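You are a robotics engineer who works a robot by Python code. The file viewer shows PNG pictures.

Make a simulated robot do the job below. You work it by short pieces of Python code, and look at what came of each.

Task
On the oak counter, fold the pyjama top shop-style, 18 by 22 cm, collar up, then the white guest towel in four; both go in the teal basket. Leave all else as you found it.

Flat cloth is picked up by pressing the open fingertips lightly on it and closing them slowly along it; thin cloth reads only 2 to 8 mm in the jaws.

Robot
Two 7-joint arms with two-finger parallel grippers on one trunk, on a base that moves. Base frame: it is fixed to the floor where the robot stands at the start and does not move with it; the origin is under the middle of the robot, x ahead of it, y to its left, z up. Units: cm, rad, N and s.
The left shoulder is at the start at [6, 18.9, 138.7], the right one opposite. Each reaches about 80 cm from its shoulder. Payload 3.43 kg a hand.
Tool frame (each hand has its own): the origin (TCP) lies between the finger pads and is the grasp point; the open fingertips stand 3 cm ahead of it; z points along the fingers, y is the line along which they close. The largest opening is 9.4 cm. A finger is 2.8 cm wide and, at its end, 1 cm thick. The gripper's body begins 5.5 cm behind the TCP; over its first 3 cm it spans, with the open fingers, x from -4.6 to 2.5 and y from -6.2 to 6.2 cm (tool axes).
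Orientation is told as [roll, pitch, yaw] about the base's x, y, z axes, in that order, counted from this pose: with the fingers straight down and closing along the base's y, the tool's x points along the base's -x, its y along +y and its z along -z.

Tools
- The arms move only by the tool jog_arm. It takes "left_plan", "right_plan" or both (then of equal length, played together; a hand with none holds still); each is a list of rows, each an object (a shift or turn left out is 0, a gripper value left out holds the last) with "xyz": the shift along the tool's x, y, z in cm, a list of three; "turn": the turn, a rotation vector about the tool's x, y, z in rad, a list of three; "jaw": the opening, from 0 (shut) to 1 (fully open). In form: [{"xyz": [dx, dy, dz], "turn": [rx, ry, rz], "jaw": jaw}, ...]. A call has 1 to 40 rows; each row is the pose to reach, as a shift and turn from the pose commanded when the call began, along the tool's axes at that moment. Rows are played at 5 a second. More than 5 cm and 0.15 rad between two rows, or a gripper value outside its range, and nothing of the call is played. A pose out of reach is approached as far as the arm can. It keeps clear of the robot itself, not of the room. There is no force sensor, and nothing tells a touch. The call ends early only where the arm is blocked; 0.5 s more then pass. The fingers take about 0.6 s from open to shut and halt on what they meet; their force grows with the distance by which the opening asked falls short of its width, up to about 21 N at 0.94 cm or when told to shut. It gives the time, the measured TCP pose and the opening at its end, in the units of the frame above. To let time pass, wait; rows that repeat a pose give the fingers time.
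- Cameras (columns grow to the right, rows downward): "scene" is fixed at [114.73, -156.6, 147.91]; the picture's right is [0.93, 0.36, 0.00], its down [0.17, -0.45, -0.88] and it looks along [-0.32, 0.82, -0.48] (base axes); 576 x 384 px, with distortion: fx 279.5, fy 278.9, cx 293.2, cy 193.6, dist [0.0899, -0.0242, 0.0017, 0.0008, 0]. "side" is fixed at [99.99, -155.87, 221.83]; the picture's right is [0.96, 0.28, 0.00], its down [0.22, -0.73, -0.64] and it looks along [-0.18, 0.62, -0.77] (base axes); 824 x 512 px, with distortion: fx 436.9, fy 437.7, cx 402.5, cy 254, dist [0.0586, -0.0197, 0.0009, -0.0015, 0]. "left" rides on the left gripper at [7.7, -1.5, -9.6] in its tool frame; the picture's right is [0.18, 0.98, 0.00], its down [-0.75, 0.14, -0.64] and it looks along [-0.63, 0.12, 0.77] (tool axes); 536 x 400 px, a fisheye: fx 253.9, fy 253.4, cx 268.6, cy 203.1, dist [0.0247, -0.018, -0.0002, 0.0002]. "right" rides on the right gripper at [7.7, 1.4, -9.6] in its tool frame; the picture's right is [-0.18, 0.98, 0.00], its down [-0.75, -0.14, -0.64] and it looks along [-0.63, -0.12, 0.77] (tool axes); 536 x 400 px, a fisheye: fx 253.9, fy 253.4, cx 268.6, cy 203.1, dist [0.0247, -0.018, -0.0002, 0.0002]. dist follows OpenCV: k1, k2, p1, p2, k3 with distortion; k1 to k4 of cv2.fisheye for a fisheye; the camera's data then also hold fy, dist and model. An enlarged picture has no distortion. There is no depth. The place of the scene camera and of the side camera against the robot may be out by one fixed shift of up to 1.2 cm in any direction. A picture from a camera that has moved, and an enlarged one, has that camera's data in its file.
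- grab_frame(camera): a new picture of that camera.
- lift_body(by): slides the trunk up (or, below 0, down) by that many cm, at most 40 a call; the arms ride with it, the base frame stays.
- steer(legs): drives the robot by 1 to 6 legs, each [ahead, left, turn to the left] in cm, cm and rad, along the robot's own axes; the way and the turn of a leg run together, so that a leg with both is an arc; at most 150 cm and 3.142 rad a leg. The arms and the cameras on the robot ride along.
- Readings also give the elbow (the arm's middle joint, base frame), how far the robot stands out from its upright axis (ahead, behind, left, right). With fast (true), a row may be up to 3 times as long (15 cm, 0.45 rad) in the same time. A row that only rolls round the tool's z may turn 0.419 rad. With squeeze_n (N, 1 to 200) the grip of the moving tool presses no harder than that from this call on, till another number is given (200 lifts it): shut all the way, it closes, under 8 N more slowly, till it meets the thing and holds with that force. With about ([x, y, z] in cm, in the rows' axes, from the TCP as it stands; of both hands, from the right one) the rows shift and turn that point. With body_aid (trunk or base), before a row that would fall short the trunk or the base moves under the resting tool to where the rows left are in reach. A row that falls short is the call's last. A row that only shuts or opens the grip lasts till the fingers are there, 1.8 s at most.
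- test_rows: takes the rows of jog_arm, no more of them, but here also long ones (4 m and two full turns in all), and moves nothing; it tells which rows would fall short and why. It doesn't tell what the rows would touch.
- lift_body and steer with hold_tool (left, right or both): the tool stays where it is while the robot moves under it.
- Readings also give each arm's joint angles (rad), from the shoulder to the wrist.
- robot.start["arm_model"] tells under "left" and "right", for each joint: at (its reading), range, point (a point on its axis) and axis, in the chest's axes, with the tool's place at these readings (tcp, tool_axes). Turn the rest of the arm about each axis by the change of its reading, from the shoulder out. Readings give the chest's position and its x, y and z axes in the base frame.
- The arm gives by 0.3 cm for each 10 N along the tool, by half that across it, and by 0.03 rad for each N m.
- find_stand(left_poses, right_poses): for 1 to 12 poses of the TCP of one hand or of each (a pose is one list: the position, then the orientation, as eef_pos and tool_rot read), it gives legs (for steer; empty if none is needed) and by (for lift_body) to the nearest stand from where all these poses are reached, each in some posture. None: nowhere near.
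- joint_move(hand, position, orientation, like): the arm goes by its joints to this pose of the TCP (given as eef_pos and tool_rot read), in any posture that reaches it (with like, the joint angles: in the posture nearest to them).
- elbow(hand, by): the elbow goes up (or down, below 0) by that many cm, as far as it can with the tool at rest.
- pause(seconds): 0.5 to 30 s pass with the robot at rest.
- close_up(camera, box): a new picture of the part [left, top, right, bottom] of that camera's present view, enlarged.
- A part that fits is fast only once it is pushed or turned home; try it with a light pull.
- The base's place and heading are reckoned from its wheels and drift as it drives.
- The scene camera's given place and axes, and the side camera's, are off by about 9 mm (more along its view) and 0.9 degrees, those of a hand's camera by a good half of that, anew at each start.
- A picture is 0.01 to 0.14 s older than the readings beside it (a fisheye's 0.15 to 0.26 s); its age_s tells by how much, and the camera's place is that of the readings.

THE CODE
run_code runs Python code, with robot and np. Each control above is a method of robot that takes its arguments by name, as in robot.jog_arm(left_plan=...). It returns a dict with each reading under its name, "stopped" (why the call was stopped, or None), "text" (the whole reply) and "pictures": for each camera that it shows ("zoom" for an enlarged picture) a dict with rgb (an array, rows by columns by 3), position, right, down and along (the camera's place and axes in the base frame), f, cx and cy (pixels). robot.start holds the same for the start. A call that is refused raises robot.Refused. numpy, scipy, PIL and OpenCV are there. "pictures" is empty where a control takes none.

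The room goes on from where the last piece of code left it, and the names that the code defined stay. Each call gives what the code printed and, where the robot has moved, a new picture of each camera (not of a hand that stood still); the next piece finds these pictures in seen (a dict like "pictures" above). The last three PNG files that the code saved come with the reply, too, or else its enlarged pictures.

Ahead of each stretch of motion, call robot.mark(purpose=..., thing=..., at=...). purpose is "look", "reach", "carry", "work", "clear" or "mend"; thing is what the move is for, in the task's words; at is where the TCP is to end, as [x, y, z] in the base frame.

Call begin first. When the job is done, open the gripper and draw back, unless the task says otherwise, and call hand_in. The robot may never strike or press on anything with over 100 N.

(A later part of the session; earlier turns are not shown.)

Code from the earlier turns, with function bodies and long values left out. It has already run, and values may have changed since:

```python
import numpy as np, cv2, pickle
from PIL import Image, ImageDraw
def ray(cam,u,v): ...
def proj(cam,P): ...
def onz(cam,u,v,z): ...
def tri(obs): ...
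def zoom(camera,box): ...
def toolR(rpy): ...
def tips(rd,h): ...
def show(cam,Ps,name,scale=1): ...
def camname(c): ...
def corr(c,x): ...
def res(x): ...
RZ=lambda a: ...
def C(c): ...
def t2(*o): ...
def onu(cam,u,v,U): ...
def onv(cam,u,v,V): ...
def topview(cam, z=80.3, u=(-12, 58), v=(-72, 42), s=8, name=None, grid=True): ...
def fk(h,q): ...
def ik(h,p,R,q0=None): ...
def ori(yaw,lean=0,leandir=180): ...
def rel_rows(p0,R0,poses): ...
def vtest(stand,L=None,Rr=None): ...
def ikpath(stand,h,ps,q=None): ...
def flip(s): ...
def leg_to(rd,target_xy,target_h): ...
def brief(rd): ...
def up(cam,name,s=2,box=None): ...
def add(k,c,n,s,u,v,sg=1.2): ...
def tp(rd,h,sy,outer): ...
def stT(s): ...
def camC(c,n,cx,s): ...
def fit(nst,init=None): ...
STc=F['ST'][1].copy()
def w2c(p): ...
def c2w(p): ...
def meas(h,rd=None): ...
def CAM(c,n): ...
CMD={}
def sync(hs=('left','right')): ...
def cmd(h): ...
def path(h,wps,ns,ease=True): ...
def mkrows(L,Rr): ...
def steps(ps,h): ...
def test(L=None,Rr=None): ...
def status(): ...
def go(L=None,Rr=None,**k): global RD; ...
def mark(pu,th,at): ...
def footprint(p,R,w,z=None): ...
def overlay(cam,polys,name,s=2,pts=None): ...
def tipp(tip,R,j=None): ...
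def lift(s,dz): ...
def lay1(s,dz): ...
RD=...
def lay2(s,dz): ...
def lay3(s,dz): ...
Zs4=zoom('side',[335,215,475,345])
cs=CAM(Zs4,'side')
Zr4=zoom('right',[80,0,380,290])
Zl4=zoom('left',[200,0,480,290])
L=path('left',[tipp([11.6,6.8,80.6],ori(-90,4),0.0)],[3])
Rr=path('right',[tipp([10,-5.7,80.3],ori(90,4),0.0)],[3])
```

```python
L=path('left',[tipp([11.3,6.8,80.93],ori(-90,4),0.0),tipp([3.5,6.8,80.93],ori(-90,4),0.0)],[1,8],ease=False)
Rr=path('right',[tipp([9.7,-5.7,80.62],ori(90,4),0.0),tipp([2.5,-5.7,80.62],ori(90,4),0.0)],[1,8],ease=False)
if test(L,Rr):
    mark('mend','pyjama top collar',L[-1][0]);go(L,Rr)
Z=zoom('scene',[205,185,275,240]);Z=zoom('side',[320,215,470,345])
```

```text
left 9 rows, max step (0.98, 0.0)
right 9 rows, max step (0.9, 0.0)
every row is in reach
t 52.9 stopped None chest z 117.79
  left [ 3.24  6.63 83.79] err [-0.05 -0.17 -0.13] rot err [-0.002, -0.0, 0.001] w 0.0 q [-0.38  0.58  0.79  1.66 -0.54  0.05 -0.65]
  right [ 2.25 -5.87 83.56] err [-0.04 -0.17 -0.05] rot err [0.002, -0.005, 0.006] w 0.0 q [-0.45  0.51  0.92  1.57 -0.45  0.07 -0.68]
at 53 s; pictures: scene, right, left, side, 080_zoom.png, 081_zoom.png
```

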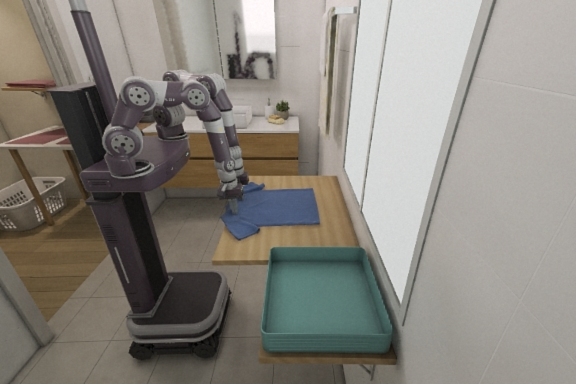

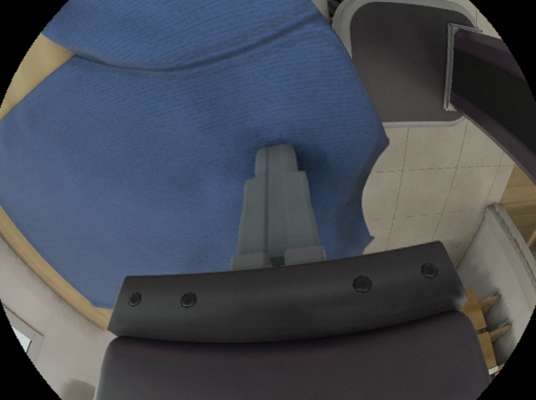

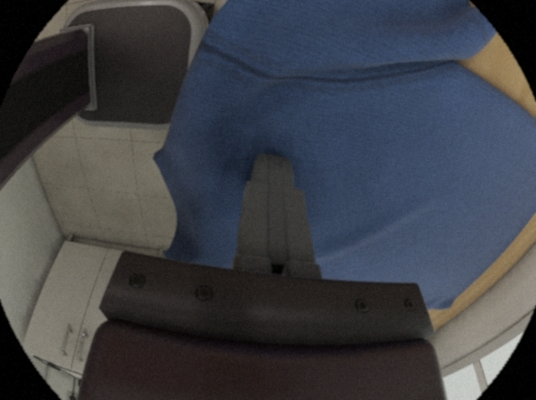

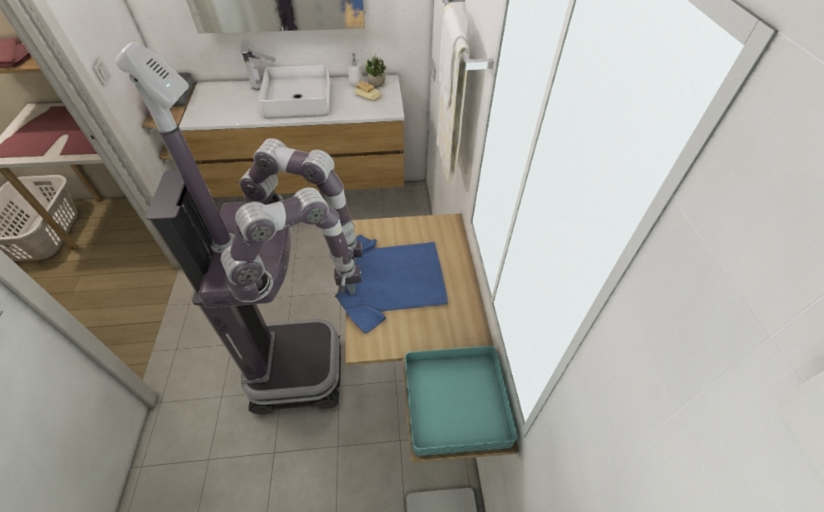

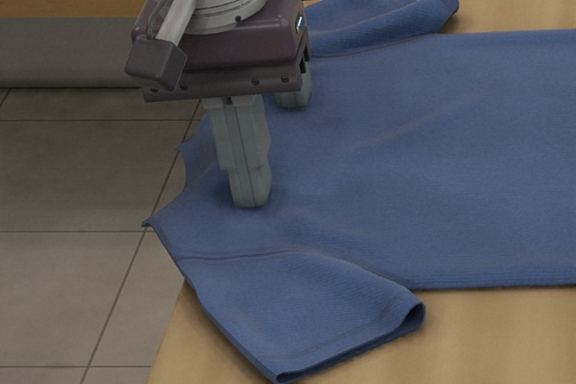

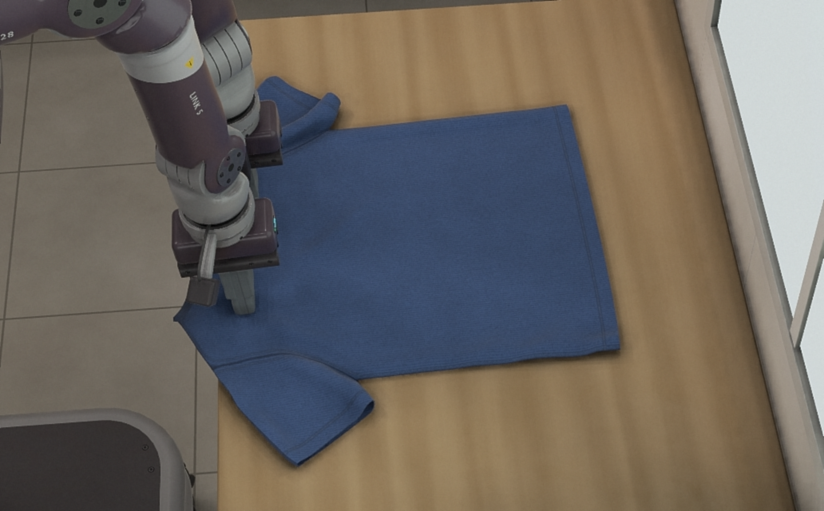

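```python
Zs6=Z;cs=CAM(Zs6,'side')
topview(cs,z=80.5,u=(-10,46),v=(-32,32),s=15,name='a.png');
for nm,p in dict(hemL=(568,105),hemR=(620,350),tipL=(272,76),tipR=(298,464),lowR=(374,403),neckR=(174,319),pitR=(358,379),pitL=(335,130)).items(): print(nm,onz(cs,*p,80.5))
def arc(p0,p1,hh,n=5):
    return [np.array([p0[0]+(p1[0]-p0[0])*(1-np.cos(a))/2,p0[1]+(p1[1]-p0[1])*(1-np.cos(a))/2,83.5+hh*np.sin(a)]) for a in np.linspace(0,np.pi,n)]
def flap(s):
    ln=[0,0,5,15,25]
    sl=[(p,ori(0,l,-90*s)) for p,l in zip(arc((7,0.7+21*s),(7,0.7-2.5*s),11),ln)]
    hm=[(p,ori(0,l,-90*s)) for p,l in zip(arc((36.5,1.8+12.5*s),(36.5,1.8+5*s),4),ln)]
    return sl,hm
def segd(a,b,c,d):
    t=np.linspace(0,1,7)[:,None];A=a+(b-a)*t;B=c+(d-c)*t
    return np.linalg.norm(A[:,None]-B[None],axis=2).min()
def evalst(st,L,Rr):
    oL=ikpath(st,'left',L);oR=ikpath(st,'right',Rr);e=max(max(o[1] for o in oL),max(o[1] for o in oR));dm=99;dc=99
    Q=RZ(np.radians(st[2]));c=np.array([st[0],st[1],st[3]])
    for a,b,pl,pr in zip(oL,oR,L,Rr):
        segs=[]
        for o,p in((a,pl),(b,pr)):
            P=o[2];segs.append([(P[2],P[3]),(P[3],P[5]),(P[5],p[0]),(p[0]+p[1]@[5,0,-10],p[0]+p[1]@[5.1,0,-10])])
            for s0,s1 in segs[-1][1:]:
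                for t in np.linspace(0,1,5):
                    x=Q.T@(s0+(s1-s0)*t-c);dc=min(dc,np.linalg.norm(np.maximum(np.abs(x-[5,0,-14.7])-[15,27,3.8],0)))
        dm=min(dm,min(segd(*x,*y) for x in segs[0] for y in segs[1]))
    return round(e,1),round(dm,1),round(dc,1)
import time;t0=time.time()
for s in(1,-1):
    sl,hm=flap(s)
    for st in [(-22,30,-45,118),(-20,22,-45,118),(-18,14,-45,118),(-14,30,-55,118),(-14,40,-55,118),(-22,20,-35,118),(-20,8,-35,118),(-15,20,-50,122)]:
        print(s,st,evalst(st,hm,sl))
print(time.time()-t0)
```

```text
hemL [38.18 17.99 80.5 ]
hemR [ 39.07 -14.31  80.5 ]
tipL [ 5.91 25.24 80.5 ]
tipR [  7.39 -24.24  80.5 ]
lowR [ 14.81 -18.24  80.5 ]
neckR [-4.4  -6.79 80.5 ]
pitR [ 13.43 -15.41  80.5 ]
pitL [12.57 16.64 80.5 ]
1 (-22, 30, -45, 118) (3.7, np.float64(14.1), np.float64(5.2))
1 (-20, 22, -45, 118) (0.5, np.float64(13.1), np.float64(0.0))
1 (-18, 14, -45, 118) (0.0, np.float64(12.6), np.float64(0.0))
1 (-14, 30, -55, 118) (0.2, np.float64(15.6), np.float64(0.0))
1 (-14, 40, -55, 118) (3.8, np.float64(18.4), np.float64(6.9))
1 (-22, 20, -35, 118) (2.0, np.float64(11.5), np.float64(0.6))
1 (-20, 8, -35, 118) (0.0, np.float64(10.2), np.float64(0.0))
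1 (-15, 20, -50, 122) (0.9, np.float64(14.8), np.float64(0.0))
-1 (-22, 30, -45, 118) (5.0, np.float64(17.9), np.float64(11.5))
-1 (-20, 22, -45, 118) (0.7, np.float64(16.2), np.float64(5.1))
-1 (-18, 14, -45, 118) (0.0, np.float64(15.0), np.float64(0.0))
-1 (-14, 30, -55, 118) (0.3, np.float64(21.5), np.float64(5.5))
-1 (-14, 40, -55, 118) (5.2, np.float64(22.9), np.float64(12.6))
-1 (-22, 20, -35, 118) (2.5, np.float64(15.0), np.float64(7.1))
-1 (-20, 8, -35, 118) (0.0, np.float64(13.0), np.float64(0.0))
-1 (-15, 20, -50, 122) (0.0, np.float64(18.8), np.float64(0.0))
5.186192750930786
at 53 s; pictures: a.png
```

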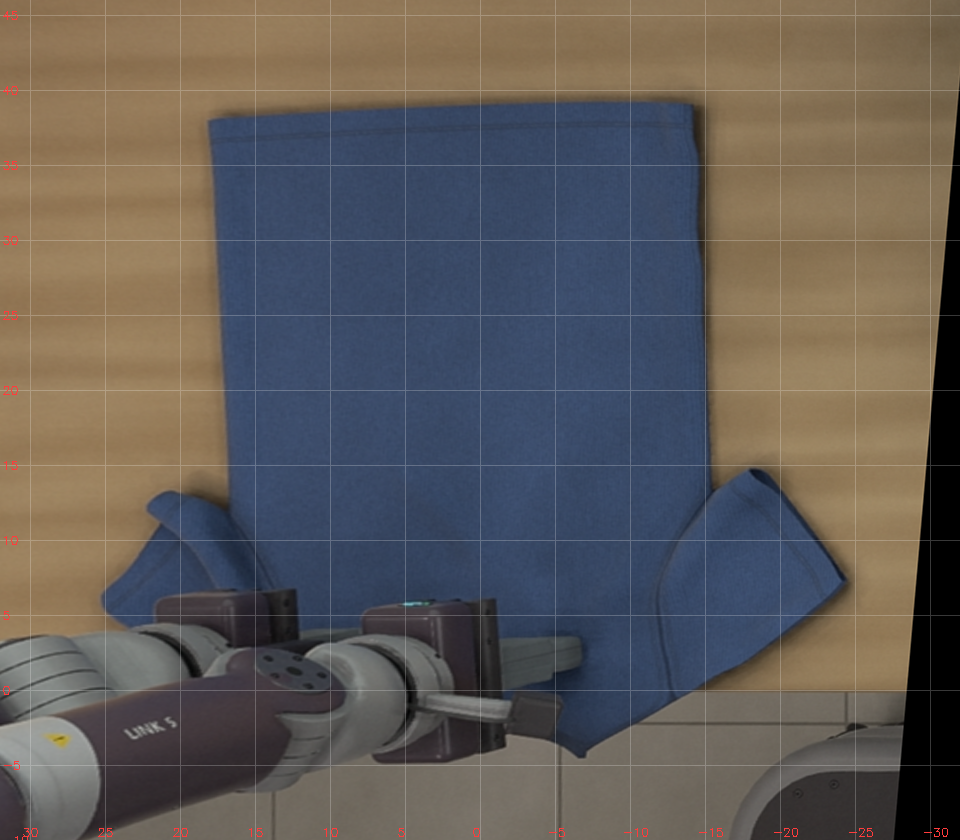

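```python
from scipy.optimize import minimize
def colclear(st):
    Q=RZ(np.radians(st[2]));m=99
    for x in(-21,-15,-9):
        for y in np.linspace(-11,11,5):
            p=Q@[x,y,0]+[st[0],st[1],0];m=min(m,np.linalg.norm(np.maximum(np.abs(p[:2]-[26.5,0])-[26.5,35],0)))
    return m
def reach(st,h,ps):
    Q=RZ(np.radians(st[2]));sh=Q@[5.9,18.9 if h=='left' else -18.9,0]+[st[0],st[1],st[3]];m=99
    for p in ps:
        w=p[0]-20.5*p[1][:,2];d=w-sh;r=np.hypot(d[0],d[1])
        # forearm must slope down at least 37 deg for an upright tool
        el=np.array([r-27.3*np.cos(.66),d[2]+27.3*np.sin(.66)])
        m=min(m,32.1-np.linalg.norm(el))
    return m
def quick(st,L,Rr):
    Q=RZ(np.radians(st[2]));c=np.array([st[0],st[1],st[3]]);dc=99;dm=99
    shs=[Q@[5.9,y,0]+c for y in(18.9,-18.9)]
    for pl,pr in zip(L,Rr):
        ws=[p[0]-20.5*p[1][:,2] for p in(pl,pr)]
        for p,w in zip((pl,pr),ws):
            for x in(w,p[0]-10*p[1][:,2],p[0]+p[1]@[5,0,-10]):
                x=Q.T@(x-c);dc=min(dc,np.linalg.norm(np.maximum(np.abs(x-[5,0,-14.7])-[15,27,3.8],0)))
        f=np.array([1,1,0.]);dm=min(dm,segd(shs[0]*f,ws[0]*f,shs[1]*f,ws[1]*f))
    return min(reach(st,'left',L),reach(st,'right',Rr)),dm,dc,colclear(st)
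def score(st,fl):
    r=np.min([quick(st,hm,sl) for sl,hm in fl],axis=0);return min(r[0]*1.5,r[1]-13,r[2]-6,r[3]-4),r
for nm,fl in(('L',[flap(1)]),('R',[flap(-1)]),('both',[flap(1),flap(-1)])):
    best=None
    for x0 in[(-20,30,-45,118),(-10,40,-65,118),(-20,25,-50,110)]:
        o=minimize(lambda x:-score(x,fl)[0],x0,method='Nelder-Mead',options=dict(maxfev=300,initial_simplex=np.array([x0]+[np.array(x0)+6*e for e in np.eye(4)])))
        print(nm,o.x,round(-o.fun,1),score(o.x,fl)[1])
```

```text
L [ -8.45  41.87 -70.43 128.63] 1.4 [ 0.95 17.15  7.42 18.31]
L [  2.91  49.11 -73.22 116.4 ] 1.4 [ 0.95 24.68  7.43 21.71]
L [ -5.49  41.39 -61.68 127.88] 0.3 [ 0.19 19.56  6.29 17.33]
R [ -2.8   33.68 -70.74 130.01] 4.2 [ 2.78 20.91 10.17  9.01]
R [  2.43  35.74 -71.43 130.39] 4.5 [ 3.03 24.09 10.56  9.28]
R [  0.5   34.87 -70.16 130.2 ] 4.3 [ 2.91 23.11 10.26  8.71]
both [-15.5  27.  -49.5 122.5] -6.0 [-3.05  9.37  0.   14.29]
both [  3.34  42.1  -72.03 126.27] -2.2 [-1.46 23.48  3.8  14.72]
both [-14.  25. -50. 110.] -6.0 [-2.25  8.31  0.   12.03]
at 53 s; pictures: none, as the robot has not moved
```

```python
def flap(s):
    ln=[-4,0,8,18,30]
    sl=[(p,ori(3,l,-90*s)) for p,l in zip(arc((6.5,0.3+21*s),(7,0.3-2.5*s),11),ln)]
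    hm=[(p,ori(183,l,-90*s)) for p,l in zip(arc((36.5,1.8+12.5*s),(36.5,1.8+4*s),4),ln)]
    return sl,hm
for s,sts in((1,[(2,49,-72,118),(0,47,-70,118),(0,46,-70,124)]),(-1,[(2.5,36,-72,118),(3,35,-70,118),(2,37,-70,124)])):
    sl,hm=flap(s)
    for st in sts:
        print(s,st,evalst(st,hm,sl),round(colclear(st),1))
        pre=lambda ps:[(ps[0][0]+[0,0,8],ps[0][1])]+ps
        print(vtest(st,pre(hm),pre(sl))['text'])
```

```text
1 (2, 49, -72, 118) (9.9, np.float64(24.0), np.float64(6.4)) 21.7
left hand would fall short: row 6 (row 6: joint 6 at its end (1 is at the shoulder); short by 3.1 cm and 0.209 rad; no clear posture reaches the last pose from here; it does with the base 10.0 cm ahead and 0.0 to the left; it does with the tool turned by [0.175, -0.175, -0.105] rad about the base axes; with body_aid the robot looks for a place from which the rows are in reach)
right hand would fall short: row 6 (row 6: joint 6 at its end (1 is at the shoulder); short by 6.8 cm and 0.175 rad; no clear posture reaches the last pose from here; it does with the base 10.0 cm ahead and 0.0 to the left; it does with the tool turned by [0.017, -0.262, 0.0] rad about the base axes; with body_aid the robot looks for a place from which the rows are in reach)
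1 (0, 47, -70, 118) (10.1, np.float64(22.7), np.float64(5.0)) 20.3
left hand would fall short: row 6 (row 6: joint 6 at its end (1 is at the shoulder); short by 2.9 cm and 0.192 rad; no clear posture reaches the last pose from here; it does with the base 10.0 cm ahead and 0.0 to the left; it does with the tool turned by [0.175, -0.175, -0.105] rad about the base axes; with body_aid the robot looks for a place from which the rows are in reach)
right hand would fall short: row 6 (row 6: joint 6 at its end (1 is at the shoulder); short by 5.1 cm and 0.122 rad; no clear posture reaches the last pose from here; it does with the base 10.0 cm ahead and 0.0 to the left; it does with the tool turned by [0.017, -0.262, 0.0] rad about the base axes; with body_aid the robot looks for a place from which the rows are in reach)
1 (0, 46, -70, 124) (9.9, np.float64(21.0), np.float64(4.4)) 19.4
left hand would fall short: row 6 (row 6: joint 6 at its end (1 is at the shoulder); short by 2.3 cm and 0.157 rad; no clear posture reaches the last pose from here; it does with the base 10.0 cm ahead and 0.0 to the left; it does with the tool turned by [0.175, -0.175, -0.105] rad about the base axes; with body_aid the robot looks for a place from which the rows are in reach)
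right hand would fall short: row 5, 6 (row 5: joint 5 at its end (1 is at the shoulder); short by 5.5 cm and 0.105 rad; no clear posture reaches the last pose from here; it does with the base 10.0 cm ahead and 0.0 to the left; it does with the tool turned by [0.017, -0.262, 0.0] rad about the base axes; with body_aid the robot looks for a place from which the rows are in reach)
-1 (2.5, 36, -72, 118) (2.1, np.float64(27.6), np.float64(2.1)) 9.6
left hand would fall short: row 6 (row 6: joint 3, 7 at its end (1 is at the shoulder); short by 1.3 cm and 0.087 rad; another posture of the arm reaches the last pose; with body_aid the robot looks for a place from which the rows are in reach)
-1 (3, 35, -70, 118) (0.0, np.float64(27.3), np.float64(1.3)) 8.4
left hand would fall short: row 6 (row 6: joint 3, 7 at its end (1 is at the shoulder); short by 1.4 cm and 0.087 rad; another posture of the arm reaches the last pose; with body_aid the robot looks for a place from which the rows are in reach)
-1 (2, 37, -70, 124) (0.0, np.float64(27.2), np.float64(2.8)) 10.5
left hand would fall short: row 6 (row 6: joint 3, 7 at its end (1 is at the shoulder); short by 1.1 cm and 0.087 rad; another posture of the arm reaches the last pose; with body_aid the robot looks for a place from which the rows are in reach)
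at 54 s; pictures: scene, side
```

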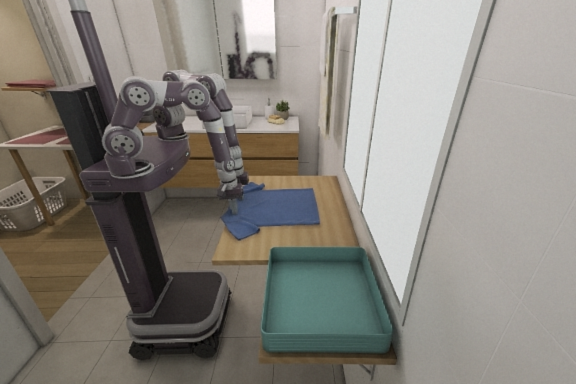

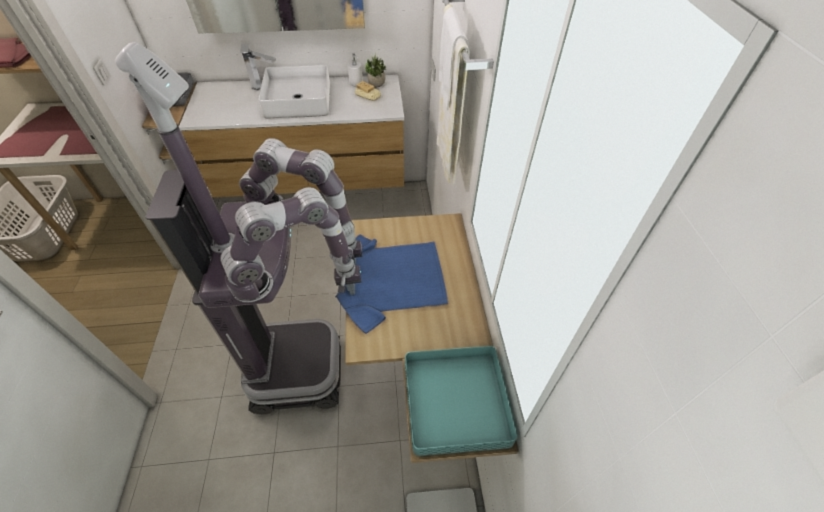

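```python
def flap(s):
    ln=[-4,-2,0,2,4]
    sl=[(p,ori(3,l,-90*s)) for p,l in zip(arc((6.5,0.3+21*s),(7,0.3-3*s),11),ln)]
    hm=[(p,ori(183,l,-90*s)) for p,l in zip(arc((36.5,1.8+12.5*s),(36.5,1.8+5*s),4),ln)]
    sl.append((sl[-1][0]+[0,-4*s,3],ori(3)));hm.append((hm[-1][0]+[0,-5*s,3],ori(183)))
    return sl,hm
for s,sts in((1,[(2,48,-72,118),(0,47,-70,118),(-2,46,-68,118),(0,45,-70,118),(1,44,-72,124)]),(-1,[(2.5,36,-72,118),(2,37,-70,118),(1,44,-72,124)])):
    sl,hm=flap(s)
    for st in sts:
        print(s,st,evalst(st,hm,sl),round(colclear(st),1))
        pre=lambda ps:[(ps[0][0]+[0,0,8],ps[0][1])]+ps
        print(vtest(st,pre(hm),pre(sl))['text'][:330])
```

```text
1 (2, 48, -72, 118) (3.1, np.float64(23.6), np.float64(5.4)) 20.7
every row is in reach
1 (0, 47, -70, 118) (3.2, np.float64(22.7), np.float64(5.0)) 20.3
every row is in reach
1 (-2, 46, -68, 118) (3.4, np.float64(21.8), np.float64(4.8)) 20.1
every row is in reach
1 (0, 45, -70, 118) (2.9, np.float64(21.8), np.float64(3.2)) 18.5
every row is in reach
1 (1, 44, -72, 124) (2.2, np.float64(20.3), np.float64(2.5)) 17.3
every row is in reach
-1 (2.5, 36, -72, 118) (0.0, np.float64(25.4), np.float64(8.0)) 9.6
every row is in reach
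-1 (2, 37, -70, 118) (0.0, np.float64(25.5), np.float64(8.7)) 10.5
every row is in reach
-1 (1, 44, -72, 124) (2.4, np.float64(27.6), np.float64(15.3)) 17.3
left hand would fall short: row 1, 2, 3 (row 1: joint 6 at its end (1 is at the shoulder); short by 2.8 cm and 0.035 rad; another posture of the arm reaches the last pose; with body_aid the robot looks for a place from which the rows are in reach)
right hand would fall short: row 1, 2, 3 (row 1: joint 6 at its end (1 is at the s
at 54 s; pictures: scene, side
```

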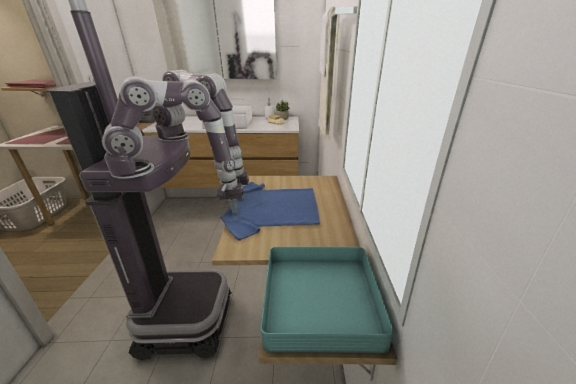

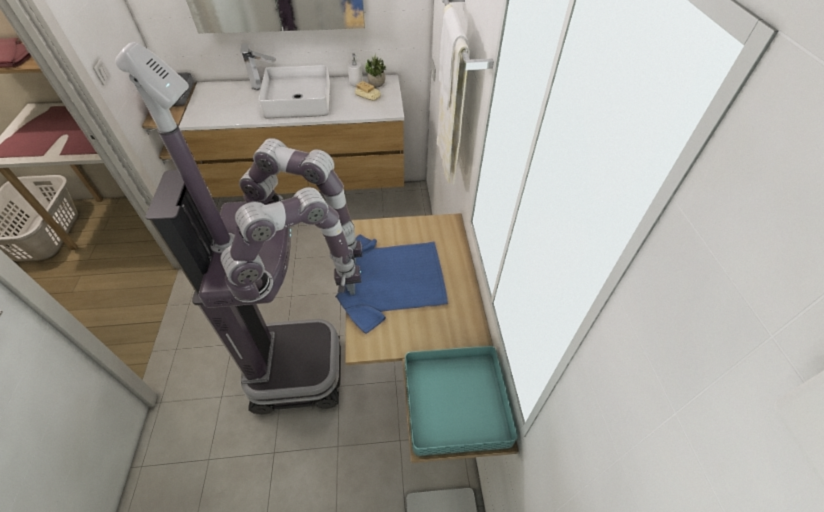

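```python
def stand_now():
    x,y,h=RD['robot x, y, heading'];p=w2c([x,y,0]);return np.array([p[0],p[1],np.degrees(h-STc[2]),RD['chest position'][2]])
def carried(st,p,R):
    """pose now that becomes (p,R) after driving to stand st"""
    s0=stand_now();Q=RZ(np.radians(s0[2]-st[2]))
    return Q@(np.array(p)-[st[0],st[1],0])+[s0[0],s0[1],0],Q@R
def drive(sts,**k):
    global RD
    legs=[];rd={'robot x, y, heading':list(RD['robot x, y, heading'])}
    for st in sts:
        t=c2w([st[0],st[1],0]);h=STc[2]+np.radians(st[2]);legs.append(leg_to(rd,t,h));rd={'robot x, y, heading':[t[0],t[1],h]}
    old=RD;RD=robot.steer(legs=legs,**k)
    if not k.get('hold_tool'):
        x0,y0,h0=old['robot x, y, heading'];x1,y1,h1=RD['robot x, y, heading'];Q=RZ(h1-h0)
        for h in CMD: CMD[h]=(Q@(CMD[h][0]-[x0,y0,0])+[x1,y1,0],Q@CMD[h][1])
    print('legs',np.array(legs),'stand',stand_now());status()
print(stand_now())
B1=(1,47,-71,118)
pl=carried(B1,[36.5,15,93],ori(183));pr=carried(B1,[6.5,22,93],ori(3))
print(pl[0],pr[0])
L=path('left',[(cmd('left')[0]+[0.5,1,4],None,0.0),(pl[0],pl[1],0.45)],[2,7])
Rr=path('right',[(cmd('right')[0]+[-0.5,0,4],None,0.0),(pr[0],pr[1],0.48)],[2,7])
if test(L,Rr):
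    mark('reach','pyjama top left side',[36.5,16,83.5]);go(L,Rr);drive([B1])
```

```text
[-33.71  -0.4    0.04 117.79]
[ 8.09 22.78 93.  ] [-8.28 -3.32 93.  ]
left 9 rows, max step (2.97, 0.041)
right 9 rows, max step (2.11, 0.041)
every row is in reach
t 56.7 stopped None chest z 117.79
  left [ 7.94 22.76 92.8 ] err [-0.14 -0.02 -0.2 ] rot err [-0.006, 0.004, 0.002] w 4.2 q [ 0.13  0.85 -0.17  2.17  0.02  0.29 -1.99]
  right [-8.36 -3.52 92.81] err [-0.08 -0.21 -0.19] rot err [-0.005, -0.002, 0.008] w 4.48 q [-0.7   0.22  0.71  2.1  -0.05  0.1  -0.55]
legs [[ 0.81 62.68 -1.24]] stand [  0.57  46.94 -70.6  117.77]
t 60.3 stopped None chest z 117.77
  left [36.53 15.38 92.82] err [ 0.23  0.19 -0.18] rot err [0.002, 0.003, 0.004] w 4.2 q [ 0.12  0.85 -0.17  2.17  0.01  0.29 -1.98]
  right [ 6.27 22.02 92.87] err [ 0.02  0.05 -0.13] rot err [-0.004, 0.001, 0.009] w 4.48 q [-0.7   0.22  0.71  2.1  -0.04  0.1  -0.56]
at 60 s; pictures: scene, right, left, side
```

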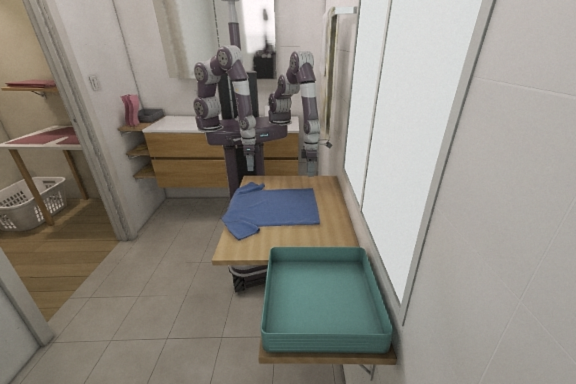

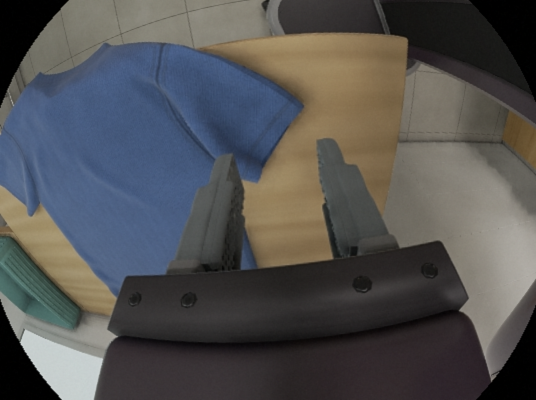

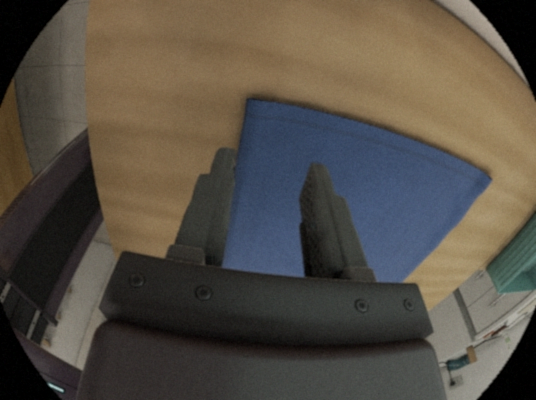

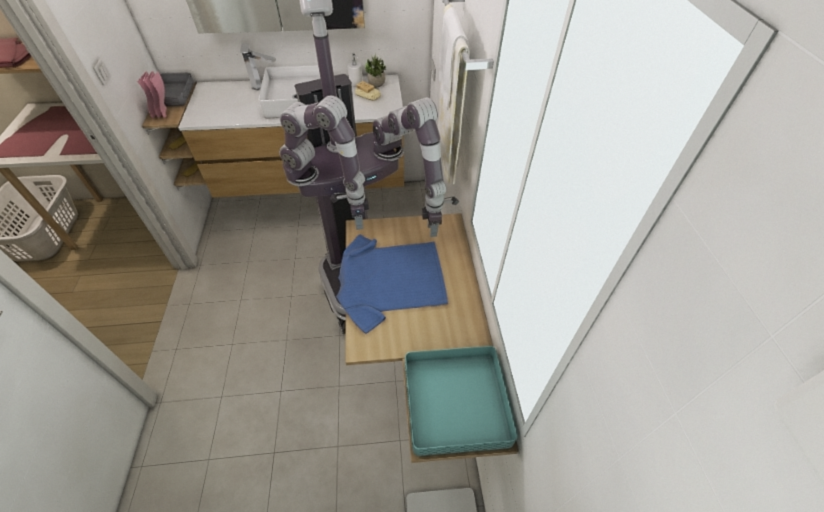

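```python
S3={k:dict(v) for k,v in seen.items()}
Zs7=zoom('side',[325,210,465,340]);Zc7=zoom('scene',[210,150,335,245])
topview(CAM(Zs7,'side'),z=80.4,u=(-10,46),v=(-30,38),s=14,name='a.png');
a=topview(CAM(S3['right'],'right'),z=80.4,u=(-6,24),v=(5,38),s=18);b=topview(CAM(S3['left'],'left'),z=80.4,u=(20,50),v=(5,38),s=18)
Image.fromarray(np.hstack([b,a])).save('b.png')
Image.fromarray(Zc7['rgb']).resize((1152,768),Image.BICUBIC).save('c.png')
```

```text
at 60 s; pictures: a.png, b.png, c.png
```

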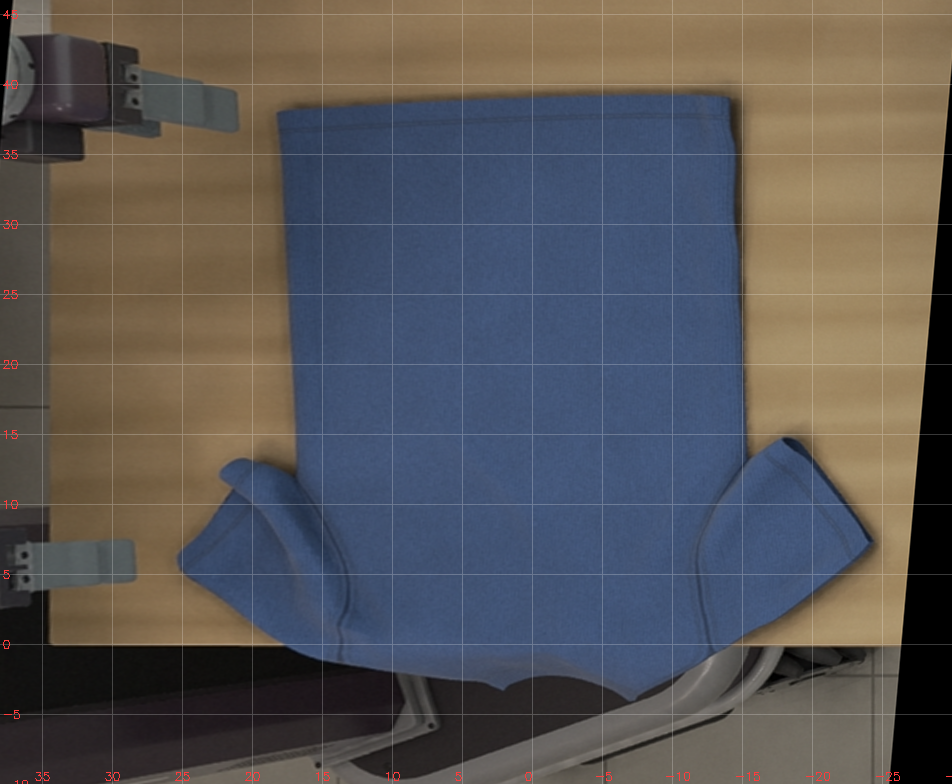

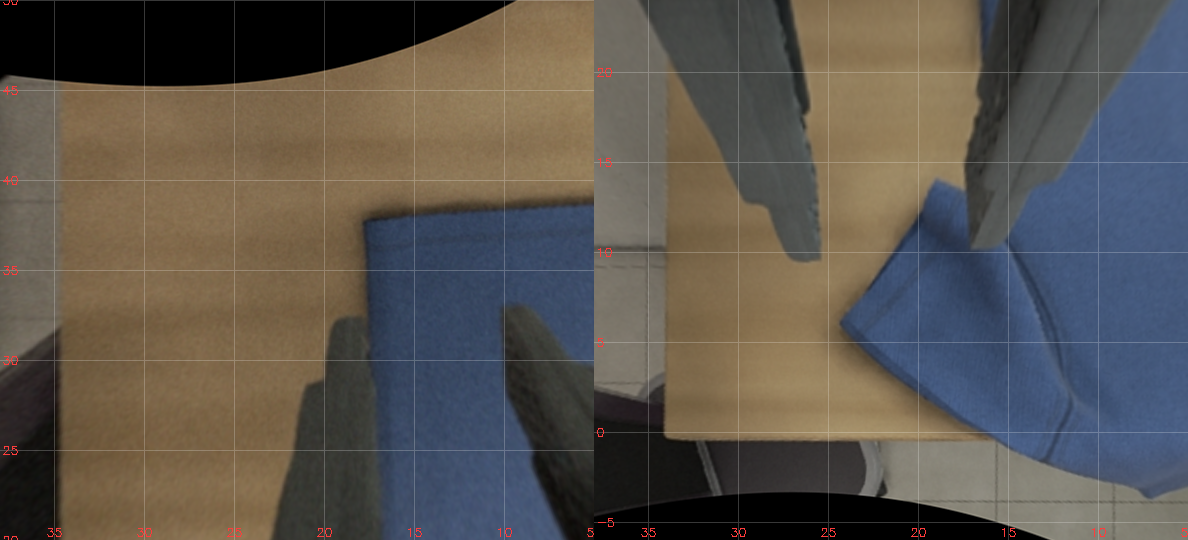

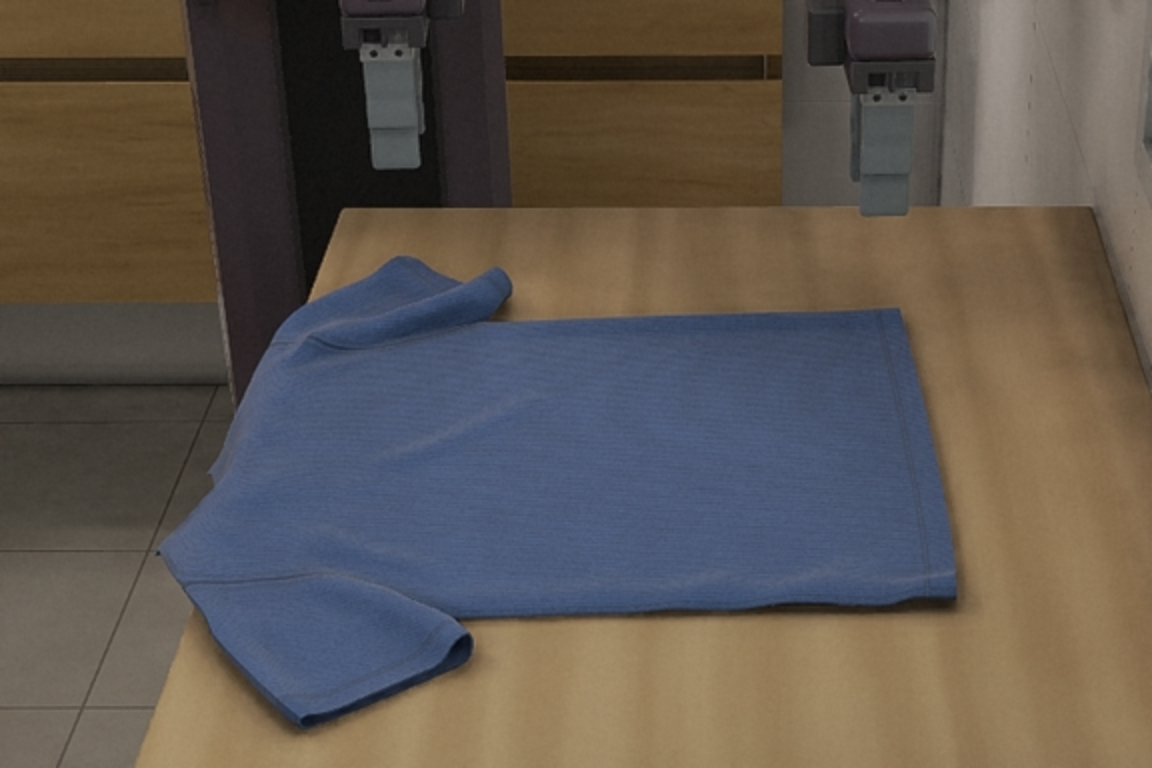

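```python
sync()
oL=ori(183,3,90);oR=ori(3,3,90)
L=path('left',[tipp([36.2,15.85,82.2],oL,0.45),tipp([36.2,15.85,80.35],oL,0.45)],[5,3])
Rr=path('right',[tipp([6.1,21.95,82.2],oR,0.48),tipp([6.1,21.95,80.05],oR,0.48)],[5,3])
if test(L,Rr): go(L,Rr)
Z=zoom('right',[170,60,390,260]);Z=zoom('left',[160,60,380,260])
```

```text
left 8 rows, max step (1.86, 0.011)
right 8 rows, max step (1.85, 0.01)
every row is in reach
t 62.3 stopped None chest z 117.81
  left [36.25 16.05 83.49] err [0.05 0.04 0.14] rot err [-0.005, 0.001, 0.002] w 4.17 q [ 0.14  0.83  0.4   1.82  0.56  0.05 -2.55]
  right [ 6.15 22.13 83.31] err [0.05 0.03 0.26] rot err [0.0, 0.001, 0.004] w 4.48 q [-0.73  0.11  1.45  1.48 -0.52  0.09 -0.04]
at 62 s; pictures: scene, right, left, side, 107_zoom.png, 108_zoom.png
```

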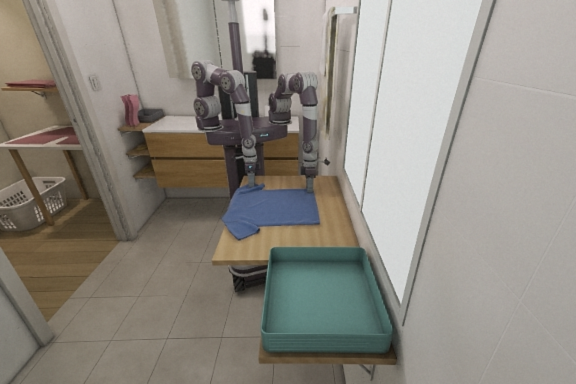

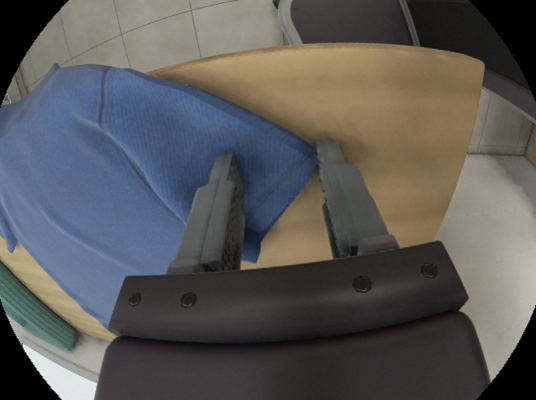

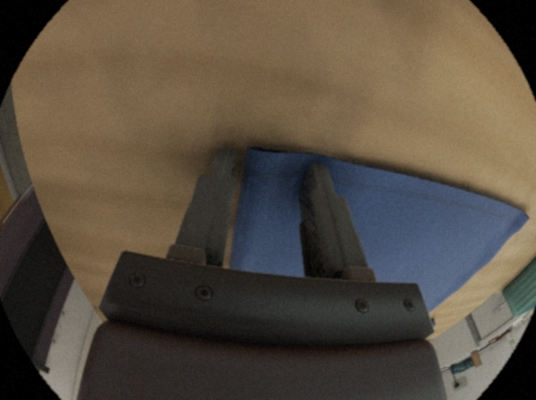

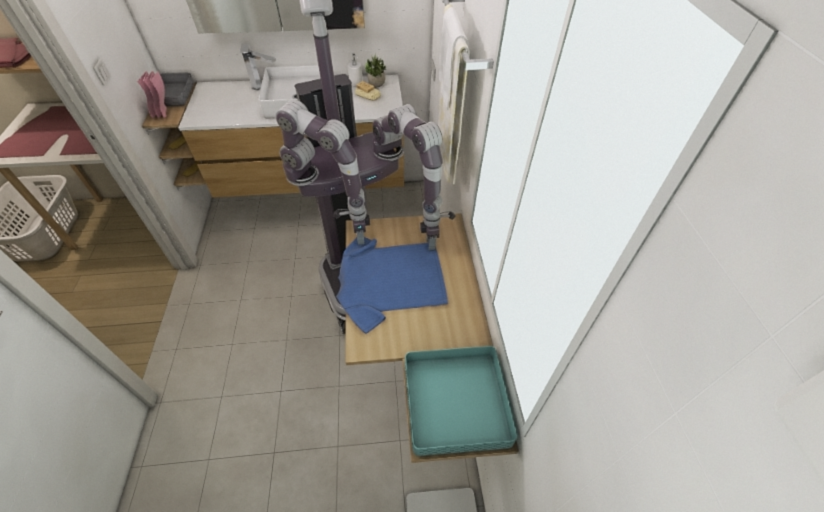

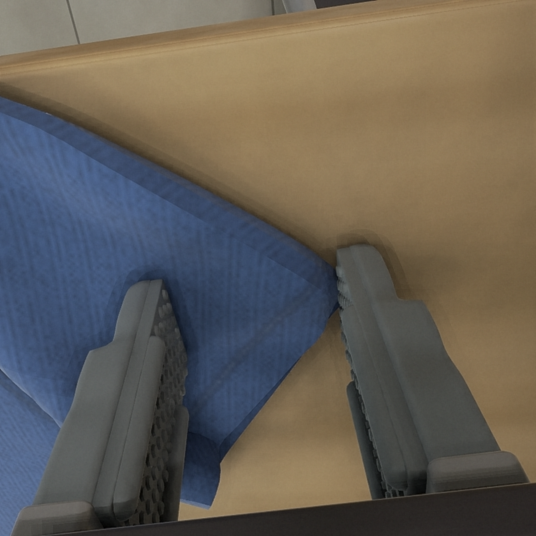

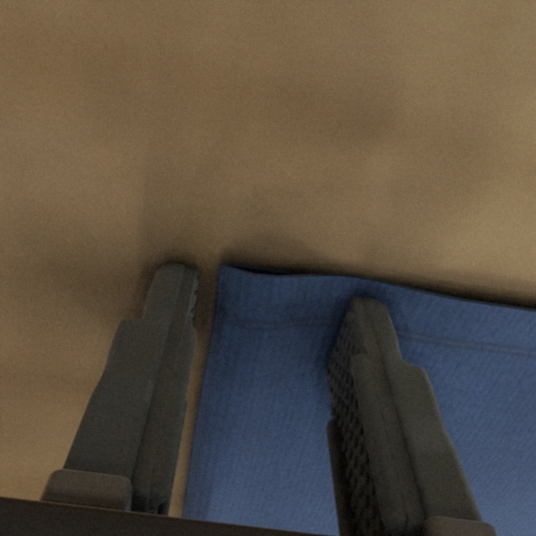

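```python
oL=ori(183,1,90);oR=ori(3,1,90)
L=path('left',[tipp([36.29,14.05,80.42],oL,0.04),tipp([36.29,14.05,80.42],oL,0.0)],[8,1],ease=False)
Rr=path('right',[tipp([6.1,21.5,80.17],oR,0.04),tipp([6.1,21.5,80.17],oR,0.0)],[8,1],ease=False)
go(L,Rr)
Z=zoom('right',[170,60,390,260]);Z=zoom('left',[160,60,380,260]);Z=zoom('scene',[215,165,335,245])
```

```text
t 64.8 stopped None chest z 117.77
  left [36.32 14.15 83.55] err [0.03 0.05 0.13] rot err [0.001, -0.001, 0.002] w 0.35 q [ 0.1   1.1  -0.09  2.01  0.05  0.11 -2.01]
  right [ 6.12 21.57 83.27] err [0.02 0.01 0.1 ] rot err [-0.003, -0.003, -0.002] w 0.38 q [-0.69  0.24  1.27  1.58 -0.48  0.04 -0.12]
at 65 s; pictures: scene, right, left, side, 111_zoom.png, 112_zoom.png, 113_zoom.png
```

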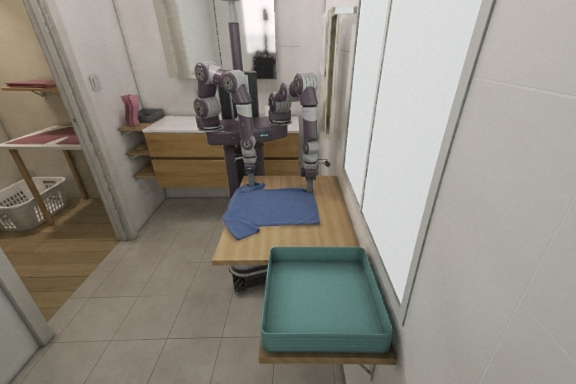

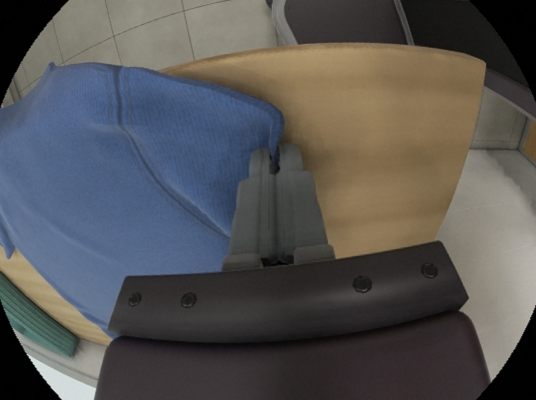

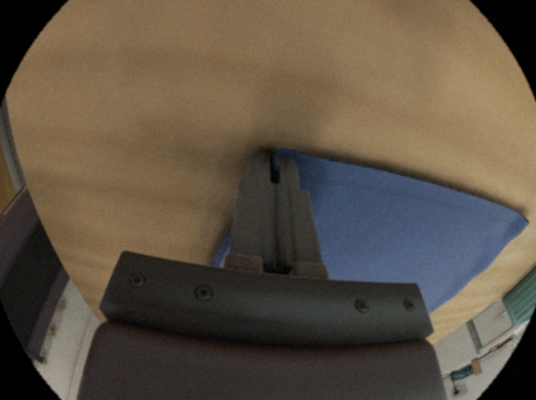

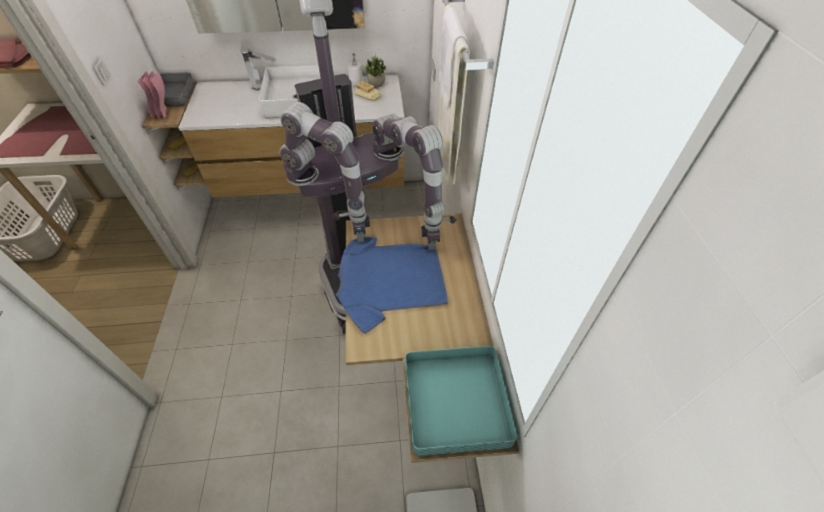

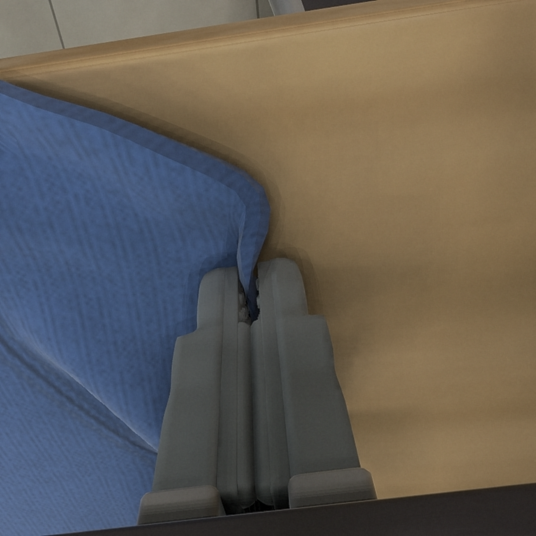

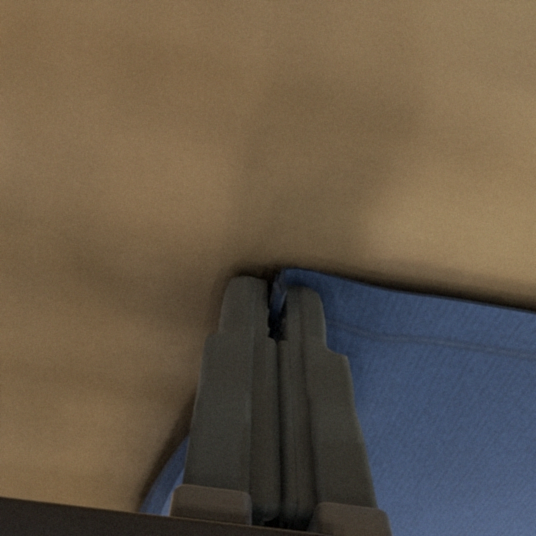

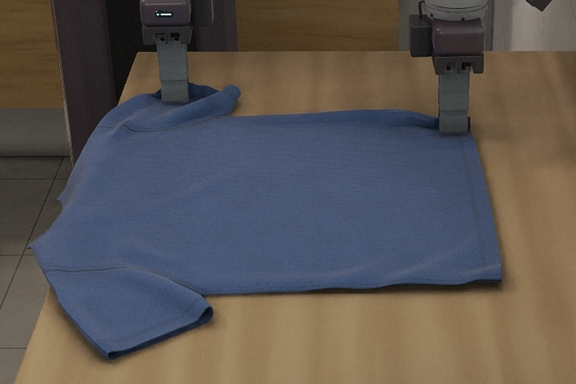

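```python
def foldarc(p0,p1,hh,yaw,lean1,ldir,n,umid=None,lean0=0):
    out=[]
    for k in range(1,n+1):
        t=k/n;t=0.35*t+0.65*(3*t*t-2*t**3);a=np.pi*t;f=(1-np.cos(a))/2
        p=np.array(p0)+(np.array(p1)-p0)*np.array([f,f,t]);p[2]+=hh*np.sin(a)
        if umid is not None:p[0]+=umid*np.sin(a)
        out.append(tipp(p,ori(yaw,lean0+(lean1-lean0)*t,ldir),0.0))
    return out
L=foldarc([36.29,14.05,80.6],[36.7,6.9,81.7],4.2,183,20,-90,20,lean0=-1)
Rr=foldarc([6.1,21.5,80.3],[5.0,-3.1,81.4],12.2,3,4,-90,20,umid=-1.0,lean0=-1)
print([round(float(np.linalg.norm((a[0]+3*a[1][:,2])-(b[0]+3*b[1][:,2]))),1) for a,b in zip(L,Rr)])
if test(L,Rr):
    mark('work','pyjama top left side',L[-1][0]);go(L,Rr)
Z=zoom('scene',[210,160,335,250]);Z=zoom('side',[325,210,465,340]);Z=zoom('left',[130,60,410,280])
```

```text
[31.2, 31.3, 31.4, 31.5, 31.7, 31.9, 32.2, 32.4, 32.7, 32.9, 33.1, 33.3, 33.4, 33.5, 33.5, 33.5, 33.4, 33.4, 33.3, 33.2]
left 20 rows, max step (0.83, 0.024)
right 20 rows, max step (2.58, 0.006)
left hand would fall short: row 20 (row 20: joint 3, 6 at its end (1 is at the shoulder); short by 0.3 cm and 0.017 rad; no clear posture reaches the last pose from here; it does with the base 10.0 cm ahead and 0.0 to the left; it does with the tool turned by [0.105, -0.227, -0.087] rad about the base axes; with body_aid the robot looks for a place from which the rows are in reach)
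at 65 s; pictures: scene, side, 116_zoom.png, 117_zoom.png, 118_zoom.png
```

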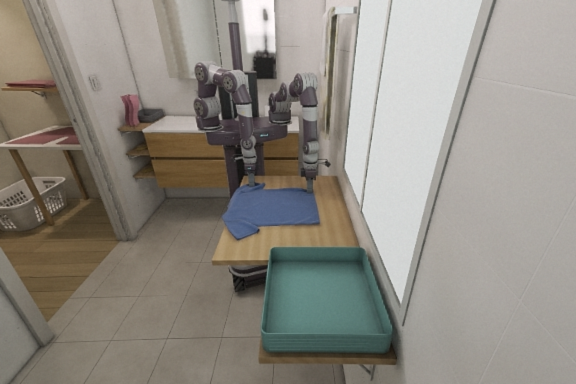

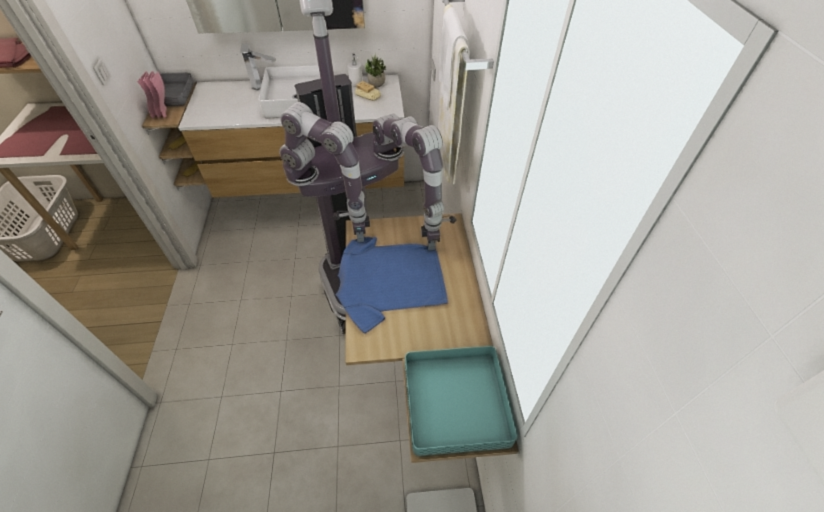

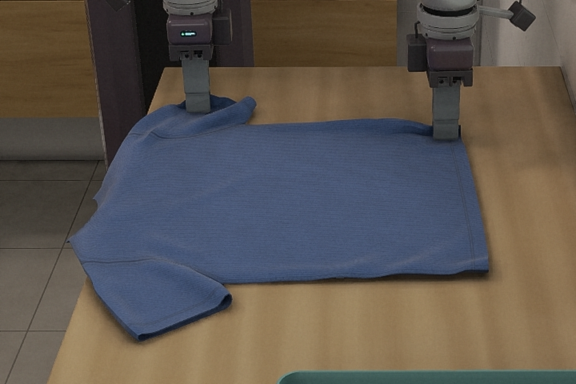

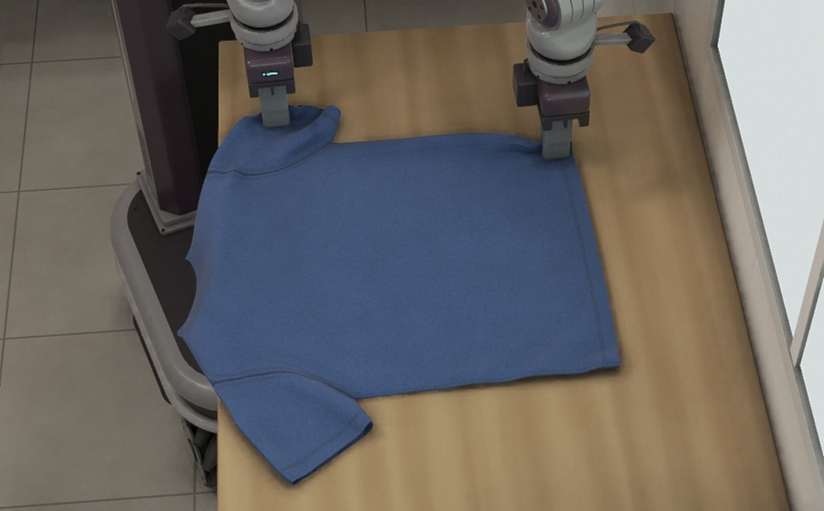

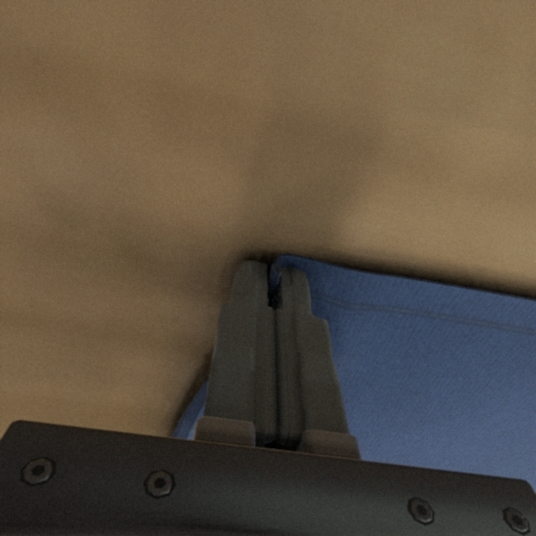

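```python
L=foldarc([36.29,14.05,80.6],[36.7,6.9,81.6],4.2,183,13,-90,20,lean0=-1)
Rr=foldarc([6.1,21.5,80.3],[5.2,-3.1,81.4],12.2,3,3,-90,20,umid=-0.9,lean0=-1)
if test(L,Rr):
    mark('work','pyjama top left side',L[-1][0]);go(L,Rr)
    Z=zoom('scene',[210,160,335,250]);Zs8=zoom('side',[325,210,465,340]);Z=zoom('left',[130,60,410,280])
```

```text
left 20 rows, max step (0.81, 0.016)
right 20 rows, max step (2.57, 0.005)
every row is in reach
t 69.4 stopped None chest z 117.79
  left [36.67  6.21 84.51] err [-0.03 -0.01 -0.01] rot err [-0.002, -0.0, 0.002] w 0.35 q [-0.    1.26 -0.11  1.44 -0.11  0.76 -1.77]
  right [ 5.21 -3.26 84.36] err [ 0.01 -0.   -0.04] rot err [-0.006, 0.004, 0.002] w 0.38 q [-0.14  1.18 -0.12  1.7   0.04  0.43 -1.18]
at 69 s; pictures: scene, right, left, side, 122_zoom.png, 123_zoom.png, 124_zoom.png
```

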